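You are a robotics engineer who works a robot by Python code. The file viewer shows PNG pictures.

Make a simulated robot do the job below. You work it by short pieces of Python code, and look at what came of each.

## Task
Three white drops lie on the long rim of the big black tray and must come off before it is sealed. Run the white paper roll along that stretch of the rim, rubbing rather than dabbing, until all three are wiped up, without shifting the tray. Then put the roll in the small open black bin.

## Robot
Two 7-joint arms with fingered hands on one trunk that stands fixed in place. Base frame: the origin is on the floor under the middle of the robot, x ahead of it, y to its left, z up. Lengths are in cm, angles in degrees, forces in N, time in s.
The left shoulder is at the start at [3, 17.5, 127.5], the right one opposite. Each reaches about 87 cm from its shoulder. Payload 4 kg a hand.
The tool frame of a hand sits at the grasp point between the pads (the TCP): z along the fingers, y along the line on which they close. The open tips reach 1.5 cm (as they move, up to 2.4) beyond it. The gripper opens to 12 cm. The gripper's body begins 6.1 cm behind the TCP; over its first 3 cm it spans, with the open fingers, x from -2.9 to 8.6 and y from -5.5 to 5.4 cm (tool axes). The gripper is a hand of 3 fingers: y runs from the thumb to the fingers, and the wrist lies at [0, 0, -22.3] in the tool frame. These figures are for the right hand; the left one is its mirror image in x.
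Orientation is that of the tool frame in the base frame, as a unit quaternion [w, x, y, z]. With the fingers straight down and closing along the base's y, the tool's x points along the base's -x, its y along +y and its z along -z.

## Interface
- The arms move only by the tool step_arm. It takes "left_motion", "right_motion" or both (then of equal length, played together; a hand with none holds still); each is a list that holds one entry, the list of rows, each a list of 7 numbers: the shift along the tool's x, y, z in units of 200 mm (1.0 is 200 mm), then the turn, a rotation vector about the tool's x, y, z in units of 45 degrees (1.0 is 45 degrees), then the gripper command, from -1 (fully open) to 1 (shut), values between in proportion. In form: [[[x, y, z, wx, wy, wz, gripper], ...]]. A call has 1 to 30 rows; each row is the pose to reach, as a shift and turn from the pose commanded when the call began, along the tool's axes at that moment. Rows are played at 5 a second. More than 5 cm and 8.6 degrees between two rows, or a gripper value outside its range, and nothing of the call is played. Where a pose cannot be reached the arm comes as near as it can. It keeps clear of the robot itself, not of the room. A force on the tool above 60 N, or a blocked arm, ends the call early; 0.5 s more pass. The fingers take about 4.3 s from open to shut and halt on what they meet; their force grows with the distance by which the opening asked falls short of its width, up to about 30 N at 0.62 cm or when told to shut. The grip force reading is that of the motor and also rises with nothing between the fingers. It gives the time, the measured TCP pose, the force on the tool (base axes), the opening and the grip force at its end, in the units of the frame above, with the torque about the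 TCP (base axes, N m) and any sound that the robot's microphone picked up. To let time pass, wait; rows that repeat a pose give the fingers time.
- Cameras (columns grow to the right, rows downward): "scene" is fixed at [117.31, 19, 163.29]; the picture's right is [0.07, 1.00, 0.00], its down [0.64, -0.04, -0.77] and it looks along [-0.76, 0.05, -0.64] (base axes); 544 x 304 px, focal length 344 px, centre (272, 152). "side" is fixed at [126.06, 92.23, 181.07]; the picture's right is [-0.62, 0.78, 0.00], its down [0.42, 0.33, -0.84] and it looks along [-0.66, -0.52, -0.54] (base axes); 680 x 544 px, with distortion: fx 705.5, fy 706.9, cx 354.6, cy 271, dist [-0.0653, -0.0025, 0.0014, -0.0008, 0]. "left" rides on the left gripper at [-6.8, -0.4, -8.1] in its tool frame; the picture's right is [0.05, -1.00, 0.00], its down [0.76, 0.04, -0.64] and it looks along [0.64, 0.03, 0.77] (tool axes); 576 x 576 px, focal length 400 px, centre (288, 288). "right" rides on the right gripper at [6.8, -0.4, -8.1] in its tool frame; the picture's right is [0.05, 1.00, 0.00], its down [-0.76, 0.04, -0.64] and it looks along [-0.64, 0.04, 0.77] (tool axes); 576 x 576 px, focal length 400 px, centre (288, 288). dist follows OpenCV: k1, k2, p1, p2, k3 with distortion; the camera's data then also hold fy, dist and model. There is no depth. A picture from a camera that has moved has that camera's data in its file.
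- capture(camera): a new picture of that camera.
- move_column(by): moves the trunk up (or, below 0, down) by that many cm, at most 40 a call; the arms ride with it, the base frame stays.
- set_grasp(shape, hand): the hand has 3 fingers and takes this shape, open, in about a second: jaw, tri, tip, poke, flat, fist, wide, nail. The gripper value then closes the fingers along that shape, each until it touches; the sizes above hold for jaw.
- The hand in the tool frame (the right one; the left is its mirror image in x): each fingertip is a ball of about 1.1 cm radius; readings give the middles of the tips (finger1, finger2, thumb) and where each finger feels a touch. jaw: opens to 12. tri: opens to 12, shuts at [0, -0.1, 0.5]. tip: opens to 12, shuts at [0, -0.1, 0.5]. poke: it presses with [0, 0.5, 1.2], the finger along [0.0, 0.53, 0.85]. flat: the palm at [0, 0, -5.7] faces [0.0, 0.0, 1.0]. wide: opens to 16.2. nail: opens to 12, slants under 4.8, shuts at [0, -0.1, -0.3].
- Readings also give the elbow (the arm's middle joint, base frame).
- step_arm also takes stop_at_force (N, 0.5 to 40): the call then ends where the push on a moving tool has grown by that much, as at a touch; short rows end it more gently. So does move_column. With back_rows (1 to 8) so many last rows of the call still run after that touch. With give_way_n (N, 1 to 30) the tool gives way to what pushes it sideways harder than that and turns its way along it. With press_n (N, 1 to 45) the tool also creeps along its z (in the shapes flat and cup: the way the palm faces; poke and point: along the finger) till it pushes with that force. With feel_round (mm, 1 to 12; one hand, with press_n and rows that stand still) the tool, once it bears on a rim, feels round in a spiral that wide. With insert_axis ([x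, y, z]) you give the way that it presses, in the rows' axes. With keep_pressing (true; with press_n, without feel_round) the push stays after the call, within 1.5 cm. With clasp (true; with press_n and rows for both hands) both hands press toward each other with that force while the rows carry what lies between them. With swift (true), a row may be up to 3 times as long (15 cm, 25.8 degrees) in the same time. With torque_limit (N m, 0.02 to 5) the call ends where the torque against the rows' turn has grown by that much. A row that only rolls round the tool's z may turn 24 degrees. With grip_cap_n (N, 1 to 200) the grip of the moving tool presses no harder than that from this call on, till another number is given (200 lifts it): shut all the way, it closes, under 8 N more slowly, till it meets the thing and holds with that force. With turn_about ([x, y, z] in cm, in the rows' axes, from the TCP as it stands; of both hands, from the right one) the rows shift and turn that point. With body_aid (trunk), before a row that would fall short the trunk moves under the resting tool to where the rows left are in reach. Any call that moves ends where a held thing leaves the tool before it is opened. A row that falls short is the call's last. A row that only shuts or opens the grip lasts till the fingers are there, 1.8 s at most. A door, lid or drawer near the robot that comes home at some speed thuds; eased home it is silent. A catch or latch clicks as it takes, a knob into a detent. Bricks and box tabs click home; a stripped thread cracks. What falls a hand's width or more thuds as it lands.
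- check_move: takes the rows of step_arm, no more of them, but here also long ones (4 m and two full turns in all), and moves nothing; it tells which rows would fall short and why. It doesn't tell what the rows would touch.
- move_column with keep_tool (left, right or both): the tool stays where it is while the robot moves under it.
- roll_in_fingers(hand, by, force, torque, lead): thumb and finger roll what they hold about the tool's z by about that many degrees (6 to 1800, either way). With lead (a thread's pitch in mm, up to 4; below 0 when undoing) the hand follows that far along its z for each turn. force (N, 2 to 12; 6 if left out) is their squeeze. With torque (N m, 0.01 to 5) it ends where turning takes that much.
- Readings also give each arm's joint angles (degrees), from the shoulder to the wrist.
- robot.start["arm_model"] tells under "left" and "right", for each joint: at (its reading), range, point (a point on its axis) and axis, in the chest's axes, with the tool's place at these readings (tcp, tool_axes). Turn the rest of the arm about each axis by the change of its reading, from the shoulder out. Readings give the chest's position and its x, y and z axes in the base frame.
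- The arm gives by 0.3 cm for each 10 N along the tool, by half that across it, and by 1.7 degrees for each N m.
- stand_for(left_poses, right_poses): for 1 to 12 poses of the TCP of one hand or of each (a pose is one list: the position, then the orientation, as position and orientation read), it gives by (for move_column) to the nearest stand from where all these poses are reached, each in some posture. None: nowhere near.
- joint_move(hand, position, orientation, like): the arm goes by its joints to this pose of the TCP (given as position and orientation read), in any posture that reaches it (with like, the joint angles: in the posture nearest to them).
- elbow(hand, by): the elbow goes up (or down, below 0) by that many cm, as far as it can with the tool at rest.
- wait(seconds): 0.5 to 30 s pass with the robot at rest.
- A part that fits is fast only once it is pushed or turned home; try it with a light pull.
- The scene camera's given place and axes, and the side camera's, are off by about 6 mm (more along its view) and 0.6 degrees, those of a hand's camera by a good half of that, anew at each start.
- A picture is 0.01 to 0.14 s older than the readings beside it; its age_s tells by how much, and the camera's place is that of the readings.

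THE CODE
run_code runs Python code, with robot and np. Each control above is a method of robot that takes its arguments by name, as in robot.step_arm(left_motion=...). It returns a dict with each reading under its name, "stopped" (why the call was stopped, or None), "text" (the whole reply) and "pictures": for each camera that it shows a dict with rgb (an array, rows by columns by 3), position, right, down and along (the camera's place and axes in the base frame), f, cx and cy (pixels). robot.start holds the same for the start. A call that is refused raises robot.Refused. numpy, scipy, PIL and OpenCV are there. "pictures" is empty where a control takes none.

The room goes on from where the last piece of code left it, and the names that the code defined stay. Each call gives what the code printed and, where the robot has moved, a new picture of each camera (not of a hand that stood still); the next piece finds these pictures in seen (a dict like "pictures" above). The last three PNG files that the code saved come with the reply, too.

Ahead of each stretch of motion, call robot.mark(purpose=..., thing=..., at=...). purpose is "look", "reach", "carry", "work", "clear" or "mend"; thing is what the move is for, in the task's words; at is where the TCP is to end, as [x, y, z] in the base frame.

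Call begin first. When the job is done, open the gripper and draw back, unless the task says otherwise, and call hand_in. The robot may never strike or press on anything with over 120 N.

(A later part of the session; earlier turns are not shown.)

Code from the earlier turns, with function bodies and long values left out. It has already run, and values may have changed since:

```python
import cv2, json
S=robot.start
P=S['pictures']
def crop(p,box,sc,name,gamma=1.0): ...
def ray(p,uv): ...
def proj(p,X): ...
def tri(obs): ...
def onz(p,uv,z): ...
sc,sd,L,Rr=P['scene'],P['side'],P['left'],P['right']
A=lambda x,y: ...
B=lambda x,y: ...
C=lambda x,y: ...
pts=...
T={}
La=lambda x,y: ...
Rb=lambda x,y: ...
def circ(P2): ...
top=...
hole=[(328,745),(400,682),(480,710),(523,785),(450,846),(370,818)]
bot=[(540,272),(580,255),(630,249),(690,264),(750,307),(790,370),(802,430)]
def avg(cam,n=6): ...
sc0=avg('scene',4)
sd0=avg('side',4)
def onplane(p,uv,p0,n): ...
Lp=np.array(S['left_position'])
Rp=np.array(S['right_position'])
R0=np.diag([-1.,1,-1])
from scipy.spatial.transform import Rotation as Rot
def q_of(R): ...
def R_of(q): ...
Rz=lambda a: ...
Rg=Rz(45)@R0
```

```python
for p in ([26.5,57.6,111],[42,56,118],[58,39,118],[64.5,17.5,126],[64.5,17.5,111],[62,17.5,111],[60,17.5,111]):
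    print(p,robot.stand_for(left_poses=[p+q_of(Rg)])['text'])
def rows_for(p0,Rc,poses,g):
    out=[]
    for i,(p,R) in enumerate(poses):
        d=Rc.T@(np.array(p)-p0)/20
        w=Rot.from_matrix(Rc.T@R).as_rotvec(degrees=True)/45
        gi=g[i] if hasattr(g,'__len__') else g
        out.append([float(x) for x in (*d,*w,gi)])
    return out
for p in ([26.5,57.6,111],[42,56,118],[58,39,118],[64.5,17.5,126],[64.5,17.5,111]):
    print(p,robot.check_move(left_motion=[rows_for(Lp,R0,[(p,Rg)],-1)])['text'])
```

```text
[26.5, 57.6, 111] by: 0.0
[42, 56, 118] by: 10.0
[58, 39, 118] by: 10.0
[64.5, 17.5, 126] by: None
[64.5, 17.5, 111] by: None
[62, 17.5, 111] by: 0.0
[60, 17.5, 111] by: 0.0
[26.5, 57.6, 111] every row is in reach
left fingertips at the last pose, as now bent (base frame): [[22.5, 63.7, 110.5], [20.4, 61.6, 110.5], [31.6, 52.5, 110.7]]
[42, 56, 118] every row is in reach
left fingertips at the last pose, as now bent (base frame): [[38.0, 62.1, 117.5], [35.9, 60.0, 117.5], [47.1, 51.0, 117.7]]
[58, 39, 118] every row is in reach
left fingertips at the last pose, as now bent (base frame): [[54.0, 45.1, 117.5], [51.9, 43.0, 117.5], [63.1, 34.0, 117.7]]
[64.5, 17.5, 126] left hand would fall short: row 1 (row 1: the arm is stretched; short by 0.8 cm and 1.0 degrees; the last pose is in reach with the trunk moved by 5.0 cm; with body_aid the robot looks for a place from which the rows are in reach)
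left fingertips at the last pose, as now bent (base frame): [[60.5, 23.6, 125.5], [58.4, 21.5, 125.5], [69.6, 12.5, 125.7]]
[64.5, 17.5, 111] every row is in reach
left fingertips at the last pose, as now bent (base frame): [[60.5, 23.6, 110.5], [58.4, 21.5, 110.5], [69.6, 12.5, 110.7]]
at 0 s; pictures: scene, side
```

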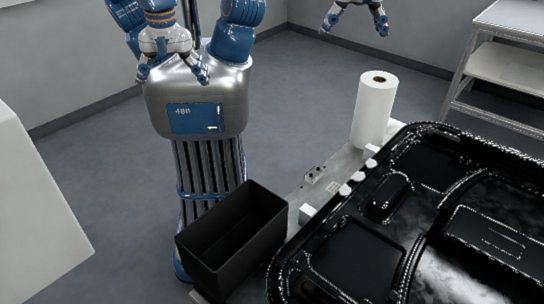

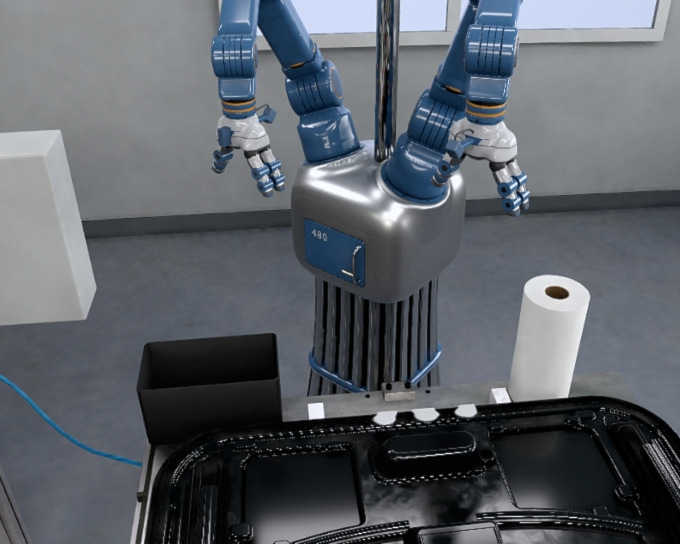

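```python
from scipy.optimize import least_squares
AM=S['arm_model']['left'];chest=np.array(S['chest position'])
def fk(q,am=AM):
    R=np.eye(3);t=np.zeros(3);pts=[]
    for i in range(7):
        p=np.array(am['point'][i]);a=np.array(am['axis'][i]);a=a/np.linalg.norm(a)
        pts.append(R@p+t+chest)
        Ri=Rot.from_rotvec(a*np.radians(q[i]-am['at'][i])).as_matrix()
        t=t+R@(p-Ri@p);R=R@Ri
    return R@np.array(am['tcp'])+t+chest,R@np.array(am['tool_axes']).T,np.array(pts)
lo,hi=np.array(AM['range']).T
def ik(p,R,q0,w=0.002):
    def f(q):
        a,b,_=fk(q);return np.r_[a-p,Rot.from_matrix(R.T@b).as_rotvec(degrees=True)*0.5,w*(q-q0)]
    r=least_squares(f,np.clip(q0,lo+1,hi-1),bounds=(lo,hi));return r.x,np.linalg.norm(r.fun[:6])
Ry=lambda a:Rot.from_euler('y',a,degrees=True).as_matrix()
def Rside(yaw,pitch=90): return Rz(yaw)@Ry(-pitch)@R0
print(Rside(45))
roll=np.array([26.5,57.6,107.5])
from scipy.spatial.transform import Slerp
def line(p0,Ra,p1,Rb_,n):
    sl=Slerp([0,1],Rot.from_matrix([Ra,Rb_]))
    return [(np.array(p0)+(np.array(p1)-p0)*t,sl(t).as_matrix()) for t in np.linspace(0,1,n+1)[1:]]
for yaw in (30,45,60):
    Rs=Rside(yaw);pre=roll-8*Rs[:,2]+[0,0,2]
    way=[(pre,Rs),(roll,Rs),(roll+[0,0,10],Rs),(np.array([43,55,117]),Rside(45)),(np.array([58,39,114.5]),Rside(45)),(np.array([68,14.3,124]),Rside(-35)),(np.array([68,14.3,108]),Rside(-35))]
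    q=np.array(AM['at']);p,R=Lp,R0
    print('yaw',yaw)
    for w in way:
        for pp,RR in line(p,R,w[0],w[1],8): q,e=ik(pp,RR,q)
        p,R=w;print(q.round(0),round(e,2),fk(q)[2][3])
    print(robot.check_move(left_motion=[rows_for(Lp,R0,way,-1)])['text'])
```

```text
[[-0.   -0.71  0.71]
 [-0.    0.71  0.71]
 [-1.    0.   -0.  ]]
yaw 30
[ -25.  -84. -111.  136.  -82.  -30.   54.] 0.0 [-25.83  34.13 123.8 ]
[ -41.  -84. -111.  126.  -69.  -34.   45.] 0.0 [-19.94  41.09 121.27]
[ -36.  -70. -100.  136.  -52.  -35.   44.] 0.0 [-20.32  41.35 130.59]
[ -79.  -70. -107.  129.  -17.  -76.   17.] 0.0 [  0.26  50.9  126.58]
[-116.  -84. -113.  112.  -16.  -97.    8.] 0.0 [ 20.77  44.86 119.78]
[-123.  -77. -103.   97.  -20.   -4.   16.] 0.0 [ 23.73  43.73 124.92]
[-127.  -84. -124.   87.  -93.  -23.   84.] 0.0 [ 25.34  41.46 120.35]
every row is in reach
left fingertips at the last pose, as now bent (base frame): [[72.5, 19.9, 109.5], [72.5, 19.9, 106.5], [64.1, 8.3, 108.0]]
yaw 45
[  94.   47.    8.  145.  -48. -108.   62.] 0.0 [  1.88  49.56 137.2 ]
[ 89.  48.  14. 133. -37. -97.  67.] 0.0 [  4.52  49.68 136.76]
[ 90.  27.  18. 143. -32. -90.  74.] 0.0 [  4.04  44.32 147.58]
[ 70.  37.  29. 129.  -7. -85.  60.] 0.0 [ 12.46  45.44 143.44]
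[ 43.  59.  36. 112.  10. -98.  43.] 0.0 [ 26.45  40.29 134.9 ]
[ 43.  54.  45.  97. -69. -30.  90.] 0.0 [ 25.46  40.05 138.04]
[ 43.  73.  37.  87. -79. -38.  86.] 0.0 [ 28.42  39.33 126.72]
left hand would fall short: row 1, 2, 3, 4 (row 1: joint 4 at its end (1 is at the shoulder); short by 12.6 cm and 46.0 degrees; another posture of the arm reaches the last pose; with body_aid the robot looks for a place from which the rows are in reach)
left fingertips at the last pose, as now bent (base frame): [[72.5, 19.9, 109.5], [72.5, 19.9, 106.5], [64.1, 8.3, 108.0]]
yaw 60
[ 101.   61.   32.  147.  -35. -115.   41.] 0.85 [ -1.12  50.7  129.52]
[ 100.   59.   37.  135.  -27. -101.   47.] 0.0 [ -0.29  50.65 131.15]
[107.  40.  50. 145. -14. -96.  51.] 0.0 [ -1.15  47.43 142.  ]
[ 88.  48.  51. 129. -12. -83.  43.] 0.0 [  6.87  49.07 138.07]
[ 54.  68.  51. 112.  -1. -99.  28.] 0.0 [ 23.95  43.63 128.86]
[ 56.  75.  75.  97. -46.  -6.  44.] 0.0 [ 23.83  43.74 126.42]
[ 62. 109.  86.  87. -61.  10.  24.] 0.0 [ 20.87  38.09 108.03]
left hand would fall short: row 1, 2, 3, 4 (row 1: joint 4 at its end (1 is at the shoulder); short by 13.1 cm and 52.0 degrees; another posture of the arm reaches the last pose; with body_aid the robot looks for a place from which the rows are in reach)
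left fingertips at the last pose, as now bent (base frame): [[72.5, 19.9, 109.5], [72.5, 19.9, 106.5], [64.1, 8.3, 108.0]]
at 0 s; pictures: scene, side
```

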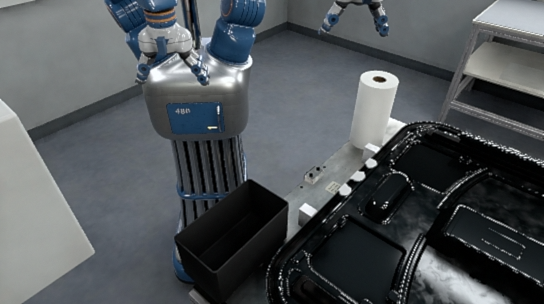

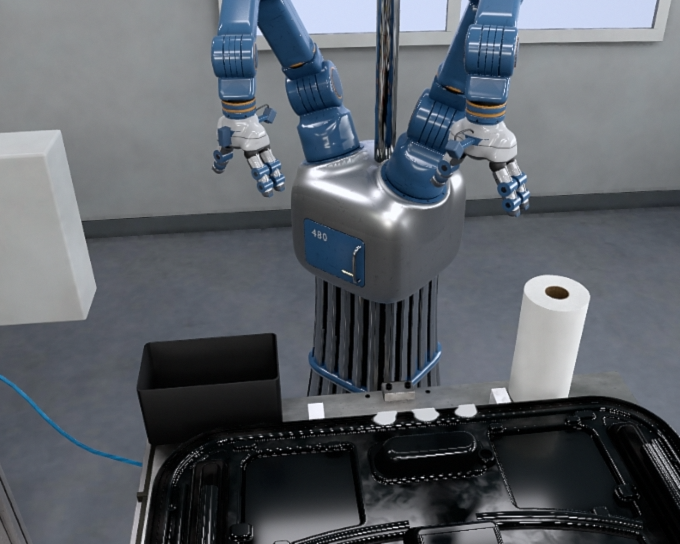

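```python
def ease(n,a=0.25):
    # trapezoid speed profile
    t=(np.arange(n)+0.5)/n;v=np.minimum(1,np.minimum(t,1-t)/a);s=np.cumsum(v);return s/s[-1]
def bez(ctrl,t):
    c=np.array(ctrl,float)
    while len(c)>1:c=c[:-1]*(1-t)+c[1:]*t
    return c[0]
def curve(ctrl,Ra,Rb_,n,a=0.25):
    sl=Slerp([0,1],Rot.from_matrix([Ra,Rb_]))
    return [(bez(ctrl,t),sl(min(t,1)).as_matrix()) for t in ease(n,a)]
hand=[]
for t in np.linspace(0,1,6):
    for x,s in ((1.5,1),(-1.5,1),(0,-1)): hand.append(([x,s*(3.6+5.7*t),-7+6*t],1.4))
hand+=[([0,y,-9],3.2) for y in (-2.5,0,2.5)]+[([-7,0,-9],2.5)]+[([0,0,z],4.5) for z in (-13,-17,-22)]
def clear_roll(p,R,c=(26.5,57.6),top=113.4):
    m=99
    for h,r in hand:
        w=p+R@np.array(h);dr=np.hypot(w[0]-c[0],w[1]-c[1])-5.5;dz=w[2]-top
        d=np.hypot(max(dr,0),max(dz,0))+min(max(dr,dz),0);m=min(m,d-r)
    return m
Rs=Rside(20);pre=roll-9*Rs[:,2]+[0,0,1.0]
path=curve([Lp,[27,49,126],[17,53.5,116],pre],R0,Rs,16)
q=np.array(AM['at'])
for p,R in path:
    q,e=ik(p,R,q);w=p-22.3*R[:,2]
    print(p,round(clear_roll(p,R),1),round(np.linalg.norm(w-[3,17.5,127.5]),1),q.round(0))
print(robot.check_move(left_motion=[rows_for(Lp,R0,path,-1)])['text'])
g=roll-1.4*Rs[:,2]
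way=path+[(g,Rs),(g+[0,0,10],Rs),(np.array([41,54,117]),Rside(45)),(np.array([41,54,114.5]),Rside(45)),(np.array([57,38,114.5]),Rside(45)),(np.array([62,28,124]),Rside(10)),(np.array([67,15,124]),Rside(-35)),(np.array([67,15,108]),Rside(-35))]
print(robot.check_move(left_motion=[rows_for(Lp,R0,way,-1)])['text'])
```

```text
[ 34.46  44.63 131.38] 17.7 48.8 [ 23.   1.  -5.  94. -18.  75.  65.]
[ 33.73  45.05 130.84] 17.1 47.5 [ 24.  -1.  -6.  98. -17.  70.  64.]
[ 32.48  45.76 129.88] 16.1 45.3 [ 25.  -5.  -8. 104. -16.  63.  62.]
[ 30.72  46.73 128.44] 14.6 42.2 [ 26. -10. -12. 111. -12.  53.  57.]
[ 28.7   47.82 126.67] 12.7 38.8 [ 26. -14. -19. 119.  -7.  42.  48.]
[ 26.73  48.87 124.78] 10.7 35.7 [ 21. -18. -30. 126.   0.  31.  37.]
[ 24.84  49.87 122.8 ] 8.5 33.1 [  9. -23. -48. 131.   5.  22.  26.]
[ 23.09  50.81 120.76] 6.4 31.2 [ -4. -32. -63. 135.   3.  14.  19.]
[ 21.53  51.68 118.68] 5.0 30.0 [-11. -43. -74. 138.  -1.   8.  14.]
[ 20.19  52.47 116.58] 4.6 29.7 [-15. -56. -82. 138.  -5.   5.   8.]
[ 19.12  53.16 114.49] 5.1 30.3 [-17. -69. -87. 137. -10.   5.   2.]
[ 18.38  53.74 112.43] 5.5 31.6 [-18. -83. -91. 134. -14.   7.  -4.]
[ 18.03  54.15 110.67] 6.3 33.1 [-19. -84. -99. 131.  40.  13. -63.]
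[ 17.97  54.38 109.45] 6.6 34.4 [ -21.  -84. -104.  129.   53.   21.  -78.]
[ 18.01  54.49 108.74] 6.7 35.2 [ -23.  -84. -108.  127.   58.   26.  -84.]
[ 18.04  54.52 108.5 ] 6.8 35.5 [ -23.  -84. -109.  126.   59.   28.  -85.]
every row is in reach
left fingertips at the last pose, as now bent (base frame): [[16.1, 61.4, 110.0], [16.1, 61.4, 107.0], [20.8, 47.9, 108.5]]
left hand would fall short: row 22, 23 (row 22: joint 2, 5, 7 at its end (1 is at the shoulder); short by 13.8 cm and 36.0 degrees; another posture of the arm reaches the last pose; with body_aid the robot looks for a place from which the rows are in reach)
left fingertips at the last pose, as now bent (base frame): [[71.5, 20.6, 109.5], [71.5, 20.6, 106.5], [63.1, 9.0, 108.0]]
at 0 s; pictures: scene, side
```

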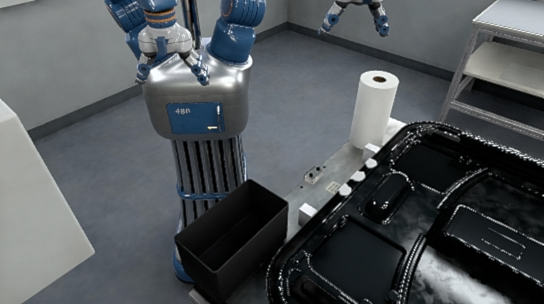

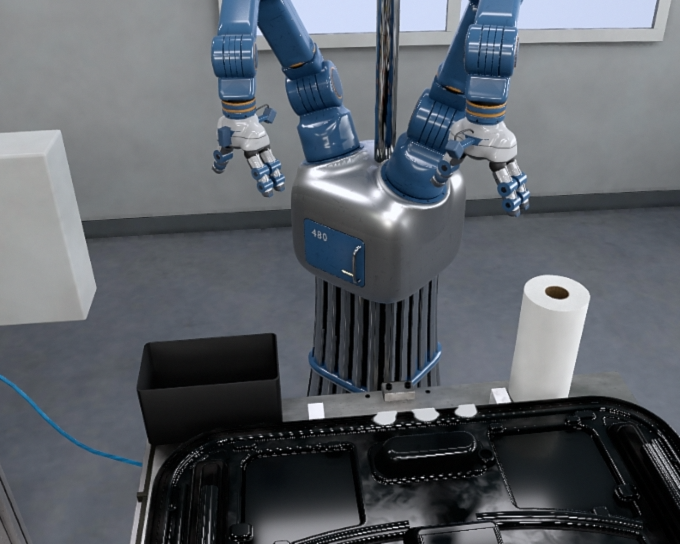

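```python
def curve2(ctrl,rc,Ra,Rb_,n,a=0.25):
    sl=Slerp([0,1],Rot.from_matrix([Ra,Rb_]))
    return [(bez(ctrl,t),sl(float(np.clip(bez(rc,t),0,1))).as_matrix()) for t in ease(n,a)]
def curve3(ctrl,n,a=0.25):
    out=[]
    for t in ease(n,a):
        v=bez(ctrl,t);out.append((v[:3],Rside(v[3],v[4])))
    return out
for yaw in (10,20):
  Rs=Rside(yaw);pre=roll-8*Rs[:,2]+[0,0,1.0];g=roll-1.4*Rs[:,2]
  tail=[(g,Rs),(g+[0,0,10],Rs),(np.array([41,54,117]),Rside(45)),(np.array([57,38,114.5]),Rside(45)),(np.array([62,28,124]),Rside(10)),(np.array([67,15,124]),Rside(-35)),(np.array([67,15,108]),Rside(-35))]
  for nm,ctrl in (('late',[[*Lp,0,0],[31,55,123,yaw/2,5],[15,57,119,yaw,45],[*pre,yaw,90]]),
                ('wide',[[*Lp,0,0],[33,58,123,yaw/3,15],[15,60,119,yaw,55],[*pre,yaw,90]])):
    path=curve3(ctrl,20)
    q=np.array(AM['at']);print(yaw,nm)
    for i,(p,R) in enumerate(path):
        q,e=ik(p,R,q);w=p-22.3*R[:,2]
        if i%2: print(p,round(clear_roll(p,R),1),round(np.linalg.norm(w-[3,17.5,127.5]),1),q.round(0))
    r=robot.check_move(left_motion=[rows_for(Lp,R0,path+tail,-1)]);print(r['text'])
print(r.keys())
```

```text
10 late
[ 34.38  45.31 130.88] 17.1 49.1 [ 24.   2.  -6.  94. -18.  74.  64.]
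[ 33.13  47.57 128.96] 15.1 48.1 [ 27.   1.  -8.  97. -16.  69.  60.]
[ 30.51  50.53 126.17] 12.1 45.7 [ 31.  -1. -13. 103. -10.  58.  51.]
[ 27.24  52.9  123.44] 9.1 42.5 [ 35.  -4. -20. 111.   3.  45.  34.]
[ 23.92  54.59 120.76] 6.5 39.2 [ 37.  -4. -32. 118.  30.  38.   1.]
[ 20.98  55.67 117.97] 5.6 36.6 [ 45.   2. -41. 124.  67.  47. -41.]
[ 18.89  56.24 114.93] 6.0 35.8 [ 59.  17. -41. 126.  88.  72. -66.]
[ 18.09  56.36 111.65] 6.2 37.2 [ 72.  33. -33. 122.  97.  95. -80.]
[ 18.37  56.27 109.33] 6.1 39.3 [ 77.  44. -27. 118. 100. 106. -86.]
[ 18.62  56.21 108.5 ] 6.0 40.2 [ 79.  47. -25. 116. 101. 109. -88.]
left hand would fall short: row 25, 26 (row 25: joint 5, 7 at its end (1 is at the shoulder); short by 13.9 cm and 36.0 degrees; another posture of the arm reaches the last pose; with body_aid the robot looks for a place from which the rows are in reach)
left fingertips at the last pose, as now bent (base frame): [[71.5, 20.6, 109.5], [71.5, 20.6, 106.5], [63.1, 9.0, 108.0]]
10 wide
[ 34.53  45.55 130.88] 17.1 49.1 [ 24.   2.  -6.  94. -17.  74.  64.]
[ 33.65  48.43 128.96] 15.0 48.2 [ 28.   1.  -9.  96. -14.  66.  57.]
[ 31.33  52.14 126.17] 12.0 46.0 [ 33.  -1. -15. 102.  -4.  54.  44.]
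[ 28.13  54.99 123.44] 9.0 43.1 [ 39.  -2. -22. 109.  16.  43.  20.]
[ 24.67  56.84 120.76] 6.9 40.2 [ 45.  -0. -31. 116.  48.  42. -17.]
[ 21.49  57.76 117.97] 5.6 38.2 [ 56.   8. -35. 120.  76.  57. -49.]
[ 19.14  57.85 114.93] 4.8 37.5 [ 67.  20. -33. 122.  90.  78. -68.]
[ 18.15  57.22 111.65] 5.5 38.3 [ 77.  34. -28. 120.  96.  95. -80.]
[ 18.38  56.5  109.33] 5.9 39.6 [ 81.  43. -23. 117.  99. 104. -86.]
[ 18.62  56.21 108.5 ] 6.0 40.2 [ 81.  46. -22. 116.  99. 107. -88.]
left hand would fall short: row 25, 26 (row 25: joint 5, 7 at its end (1 is at the shoulder); short by 13.9 cm and 36.0 degrees; another posture of the arm reaches the last pose; with body_aid the robot looks for a place from which the rows are in reach)
left fingertips at the last pose, as now bent (base frame): [[71.5, 20.6, 109.5], [71.5, 20.6, 106.5], [63.1, 9.0, 108.0]]
20 late
[ 34.38  45.31 130.88] 17.1 49.1 [ 24.   2.  -6.  94. -18.  74.  65.]
[ 33.14  47.57 128.96] 15.1 48.0 [ 27.   1.  -8.  97. -16.  69.  62.]
[ 30.51  50.51 126.17] 12.1 45.5 [ 31.  -1. -13. 103. -11.  57.  55.]
[ 27.26  52.83 123.44] 9.1 41.9 [ 35.  -5. -20. 112.   1.  44.  42.]
[ 23.96  54.42 120.76] 6.6 37.9 [ 34.  -7. -34. 121.  27.  32.  11.]
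[ 21.07  55.33 117.97] 6.0 34.2 [ 35.  -2. -48. 129.  73.  38. -40.]
[ 19.05  55.63 114.93] 5.7 32.1 [ 50.  15. -49. 133.  98.  69. -69.]
[ 18.35  55.4  111.65] 5.8 32.7 [ 64.  33. -40. 132. 108.  97. -83.]
[ 18.71  55.03 109.33] 6.0 34.7 [ 71.  45. -32. 128. 111. 110. -90.]
[ 18.98  54.86 108.5 ] 6.0 35.6 [ 72.  48. -30. 126. 112. 114. -92.]
left hand would fall short: row 25, 26 (row 25: joint 5, 7 at its end (1 is at the shoulder); short by 13.8 cm and 36.0 degrees; another posture of the arm reaches the last pose; with body_aid the robot looks for a place from which the rows are in reach)
left fingertips at the last pose, as now bent (base frame): [[71.5, 20.6, 109.5], [71.5, 20.6, 106.5], [63.1, 9.0, 108.0]]
20 wide
[ 34.53  45.55 130.88] 17.1 49.1 [ 24.   2.  -6.  94. -17.  74.  64.]
[ 33.65  48.43 128.96] 15.0 48.2 [ 28.   1.  -9.  96. -14.  66.  59.]
[ 31.33  52.12 126.17] 12.0 45.8 [ 33.  -1. -15. 102.  -5.  53.  47.]
[ 28.14  54.92 123.44] 8.9 42.4 [ 37.  -3. -22. 111.  14.  40.  26.]
[ 24.71  56.67 120.76] 6.9 38.8 [ 41.  -2. -33. 119.  49.  36. -12.]
[ 21.58  57.42 117.97] 5.4 35.6 [ 49.   4. -39. 126.  83.  50. -50.]
[ 19.3   57.24 114.93] 4.3 33.7 [ 61.  18. -38. 130. 100.  75. -71.]
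[ 18.41  56.26 111.65] 5.1 33.9 [ 71.  33. -32. 130. 107.  97. -84.]
[ 18.71  55.26 109.33] 5.8 35.0 [ 76.  43. -27. 127. 109. 107. -91.]
[ 18.98  54.86 108.5 ] 6.0 35.6 [ 77.  47. -25. 126. 110. 111. -93.]
left hand would fall short: row 25, 26 (row 25: joint 5, 7 at its end (1 is at the shoulder); short by 13.8 cm and 36.0 degrees; another posture of the arm reaches the last pose; with body_aid the robot looks for a place from which the rows are in reach)
left fingertips at the last pose, as now bent (base frame): [[71.5, 20.6, 109.5], [71.5, 20.6, 106.5], [63.1, 9.0, 108.0]]
dict_keys(['stopped', 'text', 'left hand would fall short', 'left fingertips at the last pose, as now bent (base frame)', 'pictures'])
at 0 s; pictures: scene, side
```

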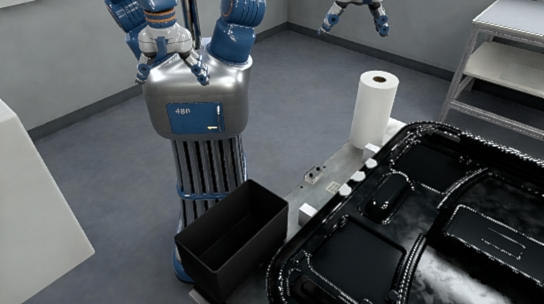

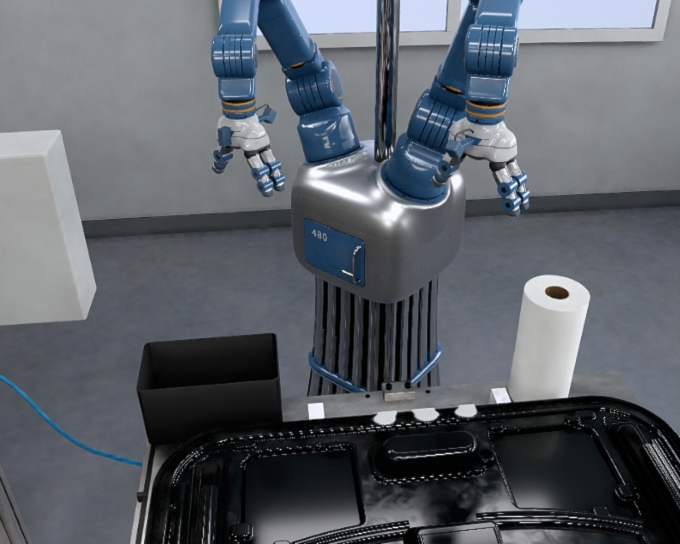

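```python
q0=np.array(AM['at'])
for yaw,back,up in ((20,9,3),(20,10,10),(30,9,3)):
  Rs=Rside(yaw);pre=roll-back*Rs[:,2]+[0,0,up];g=roll-1.4*Rs[:,2]
  for seed in ([94,47,8,130,-70,-90,62],[105,55,30,130,-60,-75,45],[110,70,45,130,-60,-70,30]):
    q1,e=ik(pre,Rs,np.array(seed,float))
    print('\n',yaw,back,up,q1.round(0),round(e,2),'elbow',fk(q1)[2][3])
    cl=[];dev=[];zs=[]
    for t in np.linspace(0,1,21):
        p,R,_=fk(q0+(q1-q0)*t);cl.append(clear_roll(p,R));u=(pre-Lp)/np.linalg.norm(pre-Lp);s=np.clip((p-Lp)@u,0,np.linalg.norm(pre-Lp));dev.append(np.linalg.norm(p-Lp-s*u));zs.append(p)
    print('clear',min(cl),'dev',max(dev),np.array(zs)[::4].round(0).tolist())
    q=q1;p,R=pre,Rs
    for w in [(g,Rs),(g+[0,0,10],Rs),(np.array([41,54,117]),Rside(45)),(np.array([57,38,114.5]),Rside(45)),(np.array([67,15,124]),Rside(-25)),(np.array([67,15,108]),Rside(-25))]:
        for pp,RR in line(p,R,w[0],w[1],6): q,e=ik(pp,RR,q)
        p,R=w;print('   ',q.round(0),round(e,2),fk(q)[2][3])
```

```text
20 9 3 [102.  40.   2. 128. -81. -93.  83.] 0.0 elbow [ -1.88  47.61 141.4 ]
clear -6.096369560233294 dev 17.079521091608306 [[35.0, 45.0, 132.0], [36.0, 57.0, 121.0], [33.0, 64.0, 113.0], [29.0, 65.0, 107.0], [25.0, 60.0, 105.0], [18.0, 55.0, 110.0]]
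    [ 95.  45.   8. 121. -71. -87.  82.] 0.0 [  1.41  49.19 138.29]
    [ 96.  26.   9. 130. -69. -85.  92.] 0.0 [  1.82  44.11 147.85]
    [ 69.  36.  26. 133.  -8. -88.  62.] 0.0 [ 12.29  45.01 144.25]
    [  41.   58.   34.  115.   12. -101.   44.] 0.0 [ 26.73  39.83 135.39]
    [ 41.  50.  43. 106. -41. -37.  67.] 0.0 [ 25.08  39.34 140.13]
    [ 42.  71.  35.  95. -56. -46.  66.] 0.0 [ 28.43  39.34 127.87]

 20 9 3 [119.  42.  21. 128. -85. -82.  81.] 0.0 elbow [ -7.65  46.24 141.04]
clear -6.15778542283824 dev 15.91492297066198 [[35.0, 45.0, 132.0], [35.0, 57.0, 121.0], [32.0, 64.0, 111.0], [28.0, 64.0, 105.0], [24.0, 59.0, 104.0], [18.0, 55.0, 110.0]]
    [109.  48.  25. 121. -76. -75.  79.] 0.0 [ -4.55  48.7  137.13]
    [113.  29.  29. 130. -72. -76.  89.] 0.0 [ -2.93  44.05 147.07]
    [ 83.  41.  42. 133. -11. -87.  51.] 0.0 [  8.49  47.58 141.25]
    [  50.   64.   45.  115.    4. -102.   34.] 0.0 [ 25.06  42.43 131.44]
    [ 50.  58.  56. 106. -36. -31.  52.] 0.0 [ 24.28  42.1  135.61]
    [ 52.  80.  49.  95. -58. -34.  54.] 0.0 [ 25.73  41.64 122.64]

 20 9 3 [129.  46.  33. 128. -89. -73.  81.] 0.0 elbow [-11.73  44.85 140.06]
clear -6.11069983630473 dev 15.058592866357534 [[35.0, 45.0, 132.0], [34.0, 56.0, 120.0], [31.0, 63.0, 110.0], [27.0, 62.0, 102.0], [24.0, 58.0, 102.0], [18.0, 55.0, 110.0]]
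    [119.  52.  36. 121. -80. -67.  77.] 0.0 [ -8.62  47.88 135.56]
    [125.  34.  43. 130. -75. -68.  86.] 0.0 [ -6.8  43.8 145.8]
    [ 90.  46.  51. 133. -13. -85.  44.] 0.0 [  6.    48.95 138.71]
    [  54.   68.   51.  115.   -1. -102.   28.] 0.0 [ 24.02  43.58 128.81]
    [ 53.  62.  62. 106. -31. -27.  42.] 0.0 [ 23.91  43.11 133.02]
    [ 57.  86.  58.  95. -58. -27.  45.] 0.0 [ 23.96  42.18 118.85]

 20 10 10 [104.  26.   1. 135. -82. -94.  90.] 0.0 elbow [ -1.11  43.57 148.16]
clear -5.314083604380395 dev 17.456396050666505 [[35.0, 45.0, 132.0], [34.0, 57.0, 123.0], [31.0, 65.0, 116.0], [27.0, 65.0, 112.0], [23.0, 61.0, 112.0], [17.0, 54.0, 117.0]]
    [ 94.  45.   7. 121. -70. -87.  83.] 0.0 [  1.64  49.2  138.31]
    [ 95.  26.   8. 130. -69. -85.  92.] 0.0 [  1.99  44.11 147.86]
    [ 69.  36.  26. 133.  -7. -89.  62.] 0.0 [ 12.44  44.91 144.34]
    [  41.   58.   34.  115.   12. -100.   44.] 0.0 [ 26.79  39.7  135.54]
    [ 41.  50.  42. 106. -41. -38.  67.] 0.0 [ 25.11  39.2  140.31]
    [ 42.  71.  34.  95. -55. -46.  66.] 0.0 [ 28.53  39.21 128.05]

 20 10 10 [122.  28.  22. 135. -85. -85.  89.] 0.0 elbow [ -5.66  42.48 148.09]
clear -5.527525121276035 dev 16.855962888303754 [[35.0, 45.0, 132.0], [34.0, 57.0, 122.0], [31.0, 64.0, 115.0], [27.0, 65.0, 110.0], [23.0, 60.0, 111.0], [17.0, 54.0, 117.0]]
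    [109.  48.  24. 121. -76. -76.  79.] 0.0 [ -4.27  48.74 137.21]
    [113.  29.  28. 130. -72. -76.  89.] 0.0 [ -2.68  44.06 147.13]
    [ 82.  41.  41. 133. -11. -87.  52.] 0.0 [  8.67  47.47 141.42]
    [  49.   64.   45.  115.    4. -102.   34.] 0.0 [ 25.13  42.34 131.62]
    [ 49.  57.  56. 106. -36. -31.  52.] 0.0 [ 24.31  42.01 135.82]
    [ 51.  79.  49.  95. -58. -35.  55.] 0.0 [ 25.86  41.57 122.9 ]

 20 10 10 [129.  29.  30. 135. -86. -81.  89.] 0.0 elbow [ -7.58  41.94 147.84]
clear -5.478289142634901 dev 16.667387947042823 [[35.0, 45.0, 132.0], [34.0, 57.0, 122.0], [30.0, 64.0, 114.0], [26.0, 64.0, 109.0], [23.0, 60.0, 110.0], [17.0, 54.0, 117.0]]
    [114.  50.  31. 121. -78. -71.  78.] 0.0 [ -6.5   48.36 136.47]
    [119.  31.  36. 130. -74. -72.  87.] 0.0 [ -4.69  43.96 146.57]
    [ 86.  44.  46. 133. -12. -86.  48.] 0.0 [  7.28  48.28 140.08]
    [  52.   66.   48.  115.    2. -102.   31.] 0.0 [ 24.55  43.04 130.17]
    [ 51.  60.  59. 106. -34. -29.  47.] 0.0 [ 24.09  42.66 134.3 ]
    [ 54.  83.  54.  95. -58. -31.  50.] 0.0 [ 24.86  42.01 120.81]

 30 9 3 [103.  41.   6. 138. -70. -95.  73.] 0.0 elbow [ -2.02  47.84 140.82]
clear -5.731165545962286 dev 15.82692151182104 [[35.0, 45.0, 132.0], [36.0, 55.0, 120.0], [33.0, 61.0, 111.0], [30.0, 61.0, 104.0], [25.0, 57.0, 104.0], [19.0, 53.0, 110.0]]
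    [ 95.  46.  12. 128. -59. -89.  74.] 0.0 [  1.3   49.33 137.85]
    [ 97.  26.  14. 137. -56. -85.  83.] 0.0 [  1.76  43.93 148.07]
    [ 72.  37.  29. 133.  -8. -88.  60.] 0.0 [ 11.6   45.52 143.78]
    [  43.   59.   37.  115.   10. -101.   42.] 0.0 [ 26.41  40.39 134.67]
    [ 43.  51.  46. 106. -41. -36.  64.] 0.0 [ 24.91  39.96 139.3 ]
    [ 44.  73.  38.  95. -56. -44.  64.] 0.0 [ 27.95  39.88 126.99]

 30 9 3 [121.  44.  26. 138. -74. -82.  69.] 0.0 elbow [ -8.91  46.23 139.97]
clear -6.153115844871633 dev 14.558444439220786 [[35.0, 45.0, 132.0], [35.0, 55.0, 119.0], [32.0, 60.0, 109.0], [28.0, 59.0, 102.0], [25.0, 55.0, 102.0], [19.0, 53.0, 110.0]]
    [112.  51.  30. 128. -64. -77.  67.] 0.0 [ -5.55  48.76 136.02]
    [117.  31.  37. 137. -59. -76.  77.] 0.0 [ -3.82  44.06 146.77]
    [ 86.  44.  46. 133. -12. -86.  48.] 0.0 [  7.3   48.27 140.1 ]
    [  52.   66.   48.  115.    2. -102.   31.] 0.0 [ 24.56  43.03 130.19]
    [ 51.  60.  59. 106. -34. -29.  47.] 0.0 [ 24.09  42.65 134.32]
    [ 54.  83.  54.  95. -58. -31.  50.] 0.0 [ 24.88  42.   120.84]

 30 9 3 [129.  48.  35. 138. -76. -76.  67.] 0.0 elbow [-12.12  45.09 139.01]
clear -6.008719248890618 dev 14.20387311207181 [[35.0, 45.0, 132.0], [34.0, 54.0, 119.0], [31.0, 59.0, 107.0], [27.0, 58.0, 100.0], [24.0, 55.0, 101.0], [19.0, 53.0, 110.0]]
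    [118.  54.  38. 128. -66. -71.  64.] 0.0 [ -8.62  48.11 134.64]
    [125.  35.  47. 137. -60. -70.  74.] 0.0 [ -6.9   43.95 145.54]
    [ 91.  48.  53. 133. -13. -85.  42.] 0.0 [  5.44  49.22 138.05]
    [  55.   69.   52.  115.   -2. -102.   26.] 0.0 [ 23.79  43.79 128.2 ]
    [ 53.  63.  63. 106. -30. -27.  40.] 0.0 [ 23.84  43.28 132.49]
    [ 57.  88.  60.  95. -57. -25.  43.] 0.0 [ 23.57  42.18 117.98]
at 0 s; pictures: none, as the robot has not moved
```

```python
for pm,yaw,pit in (([24,56,126],30,85),([28,55,127],30,80),([22,56,124],25,90),([30,54,128],35,75),([26,57,125],30,75)):
  Rm=Rside(yaw,pit)
  for seed in ([75,15,0,130,-50,-60,70],[85,25,20,130,-40,-60,60]):
    q1,e=ik(np.array(pm),Rm,np.array(seed,float))
    cl=[];zs=[]
    for t in np.linspace(0,1,21):
        p,R,_=fk(q0+(q1-q0)*t);cl.append(clear_roll(p,R));zs.append(p)
    print(pm,yaw,pit,q1.round(0),round(e,2),'elbow',fk(q1)[2][3],'clear',round(min(cl),1),np.array(zs)[::4].round(0).tolist())
```

```text
[24, 56, 126] 30 85 [ 81.   3.  -5. 143. -58. -76. 102.] 0.0 elbow [  3.51  33.81 156.77] clear 4.6 [[35.0, 45.0, 132.0], [35.0, 54.0, 126.0], [33.0, 60.0, 122.0], [31.0, 63.0, 121.0], [28.0, 61.0, 122.0], [24.0, 56.0, 126.0]]
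[24, 56, 126] 30 85 [ 97.   3.  11. 143. -58. -76. 101.] 0.0 elbow [  3.08  33.84 156.76] clear 4.5 [[35.0, 45.0, 132.0], [35.0, 54.0, 126.0], [33.0, 60.0, 122.0], [31.0, 63.0, 121.0], [28.0, 61.0, 122.0], [24.0, 56.0, 126.0]]
[28, 55, 127] 30 80 [ 75.  -3.  -1. 143. -52. -63. 103.] 0.0 elbow [  3.46  30.8  158.25] clear 8.3 [[35.0, 45.0, 132.0], [35.0, 52.0, 127.0], [34.0, 58.0, 124.0], [33.0, 60.0, 123.0], [31.0, 59.0, 124.0], [28.0, 55.0, 127.0]]
[28, 55, 127] 30 80 [ 89.  -3.  13. 143. -52. -63. 104.] 0.0 elbow [  3.86  30.71 158.29] clear 8.3 [[35.0, 45.0, 132.0], [35.0, 52.0, 127.0], [34.0, 58.0, 124.0], [33.0, 60.0, 123.0], [31.0, 59.0, 124.0], [28.0, 55.0, 127.0]]
[22, 56, 124] 25 90 [ 88.  12.  -5. 139. -67. -88.  99.] 0.0 elbow [  3.11  38.32 153.77] clear 1.2 [[35.0, 45.0, 132.0], [35.0, 56.0, 125.0], [33.0, 63.0, 121.0], [30.0, 64.0, 119.0], [27.0, 62.0, 119.0], [22.0, 56.0, 124.0]]
[22, 56, 124] 25 90 [102.  12.  11. 139. -68. -85.  98.] 0.0 elbow [  1.4   38.25 153.77] clear 0.8 [[35.0, 45.0, 132.0], [35.0, 55.0, 125.0], [33.0, 62.0, 120.0], [30.0, 64.0, 118.0], [27.0, 61.0, 119.0], [22.0, 56.0, 124.0]]
[30, 54, 128] 35 75 [ 69.  -9.   3. 144. -39. -49. 100.] 0.0 elbow [  2.61  27.53 159.47] clear 11.1 [[35.0, 45.0, 132.0], [35.0, 50.0, 127.0], [35.0, 54.0, 125.0], [34.0, 57.0, 124.0], [32.0, 56.0, 125.0], [30.0, 54.0, 128.0]]
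[30, 54, 128] 35 75 [ 82.  -9.  15. 144. -40. -51. 102.] 0.0 elbow [  3.66  27.09 159.6 ] clear 11.3 [[35.0, 45.0, 132.0], [35.0, 50.0, 127.0], [35.0, 55.0, 125.0], [34.0, 57.0, 125.0], [32.0, 57.0, 126.0], [30.0, 54.0, 128.0]]
[26, 57, 125] 30 75 [ 78.  -1.  -3. 139. -59. -59. 107.] 0.0 elbow [  3.49  31.78 157.81] clear 6.1 [[35.0, 45.0, 132.0], [34.0, 53.0, 127.0], [33.0, 60.0, 124.0], [31.0, 62.0, 122.0], [28.0, 61.0, 123.0], [26.0, 57.0, 125.0]]
[26, 57, 125] 30 75 [ 92.  -1.  12. 139. -59. -60. 108.] 0.0 elbow [  3.63  31.76 157.82] clear 6.1 [[35.0, 45.0, 132.0], [34.0, 53.0, 127.0], [33.0, 60.0, 124.0], [31.0, 62.0, 122.0], [28.0, 61.0, 123.0], [26.0, 57.0, 125.0]]
at 0 s; pictures: none, as the robot has not moved
```

```python
pm=np.array([22.5,56.2,126.5]);Rm=Rside(22,82)
q1,e=ik(pm,Rm,np.array([92,10,5,135,-60,-75,100.]))
cl=[];zs=[]
for t in np.linspace(0,1,41):
    p,R,_=fk(q0+(q1-q0)*t);cl.append(clear_roll(p,R));zs.append(p)
print(q1,e,min(cl),np.array(zs)[::8])
def show(r):
    print('\n'.join(l for l in r['text'].split('\n') if not l.startswith(('right','chest','trunk'))),'\nstopped:',r['stopped'])
if min(cl)>4.5:
    robot.mark(purpose='reach',thing='white paper roll',at=[25.2,57.1,107.5])
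    r=robot.set_grasp(shape='wide',hand='left');print(r['left_fingertips'],r['left_finger_gap'])
    r=robot.joint_move(hand='left',position=pm.tolist(),orientation=[float(x) for x in q_of(Rm)],like=q1.tolist());show(r)
```

```text
[ 94.51   2.29   2.57 136.51 -73.78 -75.85 110.65] 0.00032581440978566716 5.143183353779154 [[ 34.71  44.57 131.67]
 [ 34.01  55.99 126.43]
 [ 31.51  63.55 123.87]
 [ 28.69  65.71 122.9 ]
 [ 25.86  62.71 123.46]
 [ 22.5   56.2  126.5 ]]
[[-1.4, 8.99, -0.9], [1.51, 9.01, -0.95], [-0.01, -9.08, -1.16]] 16.15
t: 4.9
left_position: [22.48, 56.23, 126.52]
left_orientation: [0.645, -0.143, 0.74, 0.125]
left_ft_force: [-0.3, 0.4, 0.6]
left_ft_torque: [0.02, -0.03, -0.04]
left_finger_gap: 16.2
left_grasp_force: 0.0
left_shape: wide
left_fingertips: [[-1.49, 9.12, -0.96], [1.56, 9.09, -1.0], [-0.01, -9.08, -1.16]]
left_joint angles: [80.1, 2.2, -12.1, 136.4, -73.7, -76.4, 111.0]
left_elbow: [3.16, 33.38, 156.92] 
stopped: None
at 5 s; pictures: scene, left, side
```

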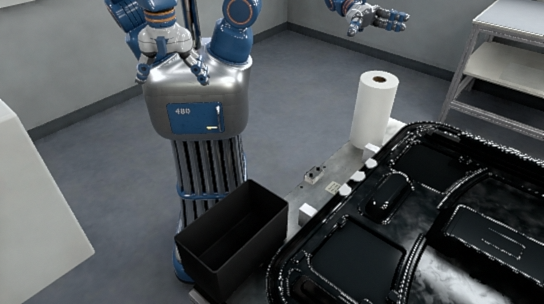

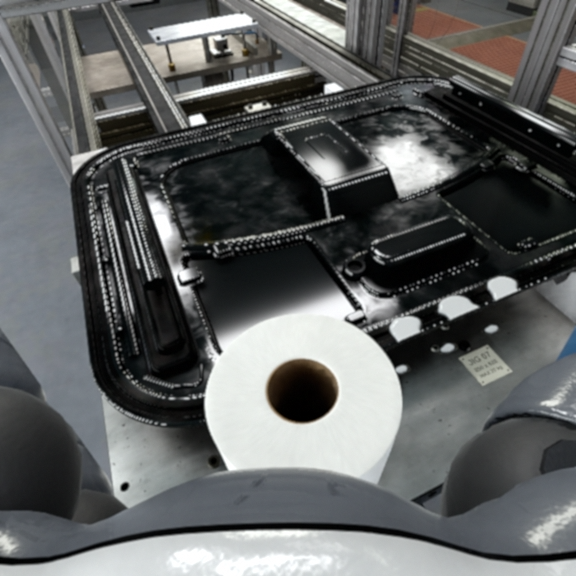

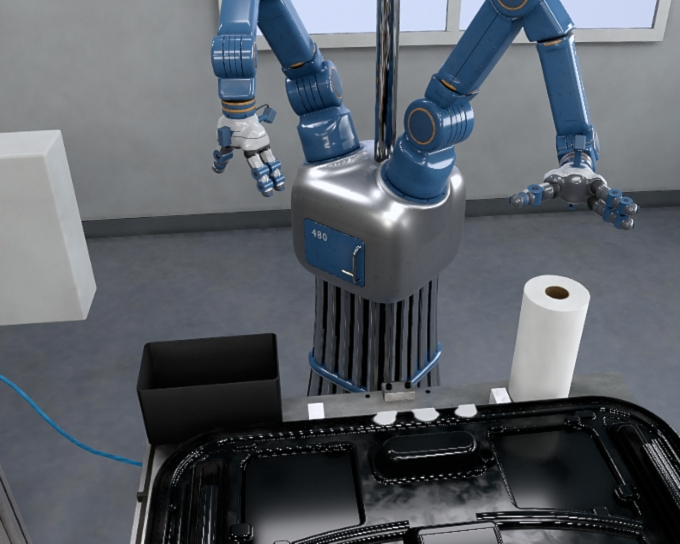

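```python
L1=avg('left',4);r1=r
print({a:b for a,b in L1.items() if a!='rgb'})
crop(L1,(340,200,576,400),5,'a.png',0.55)
crop(L1,(190,300,420,490),4,'b.png',1)
crop(sd0,(360,380,540,500),7,'c.png',0.55)
```

```text
{'position': array([ 16.07,  53.16, 134.32]), 'right': array([ 0.37, -0.93, -0.05]), 'down': array([-0.71, -0.24, -0.67]), 'along': array([ 0.61,  0.28, -0.74]), 'f': 399.9, 'cx': 288.0, 'cy': 288.0, 'age_s': 0.019}
at 5 s; pictures: a.png, b.png, c.png
```

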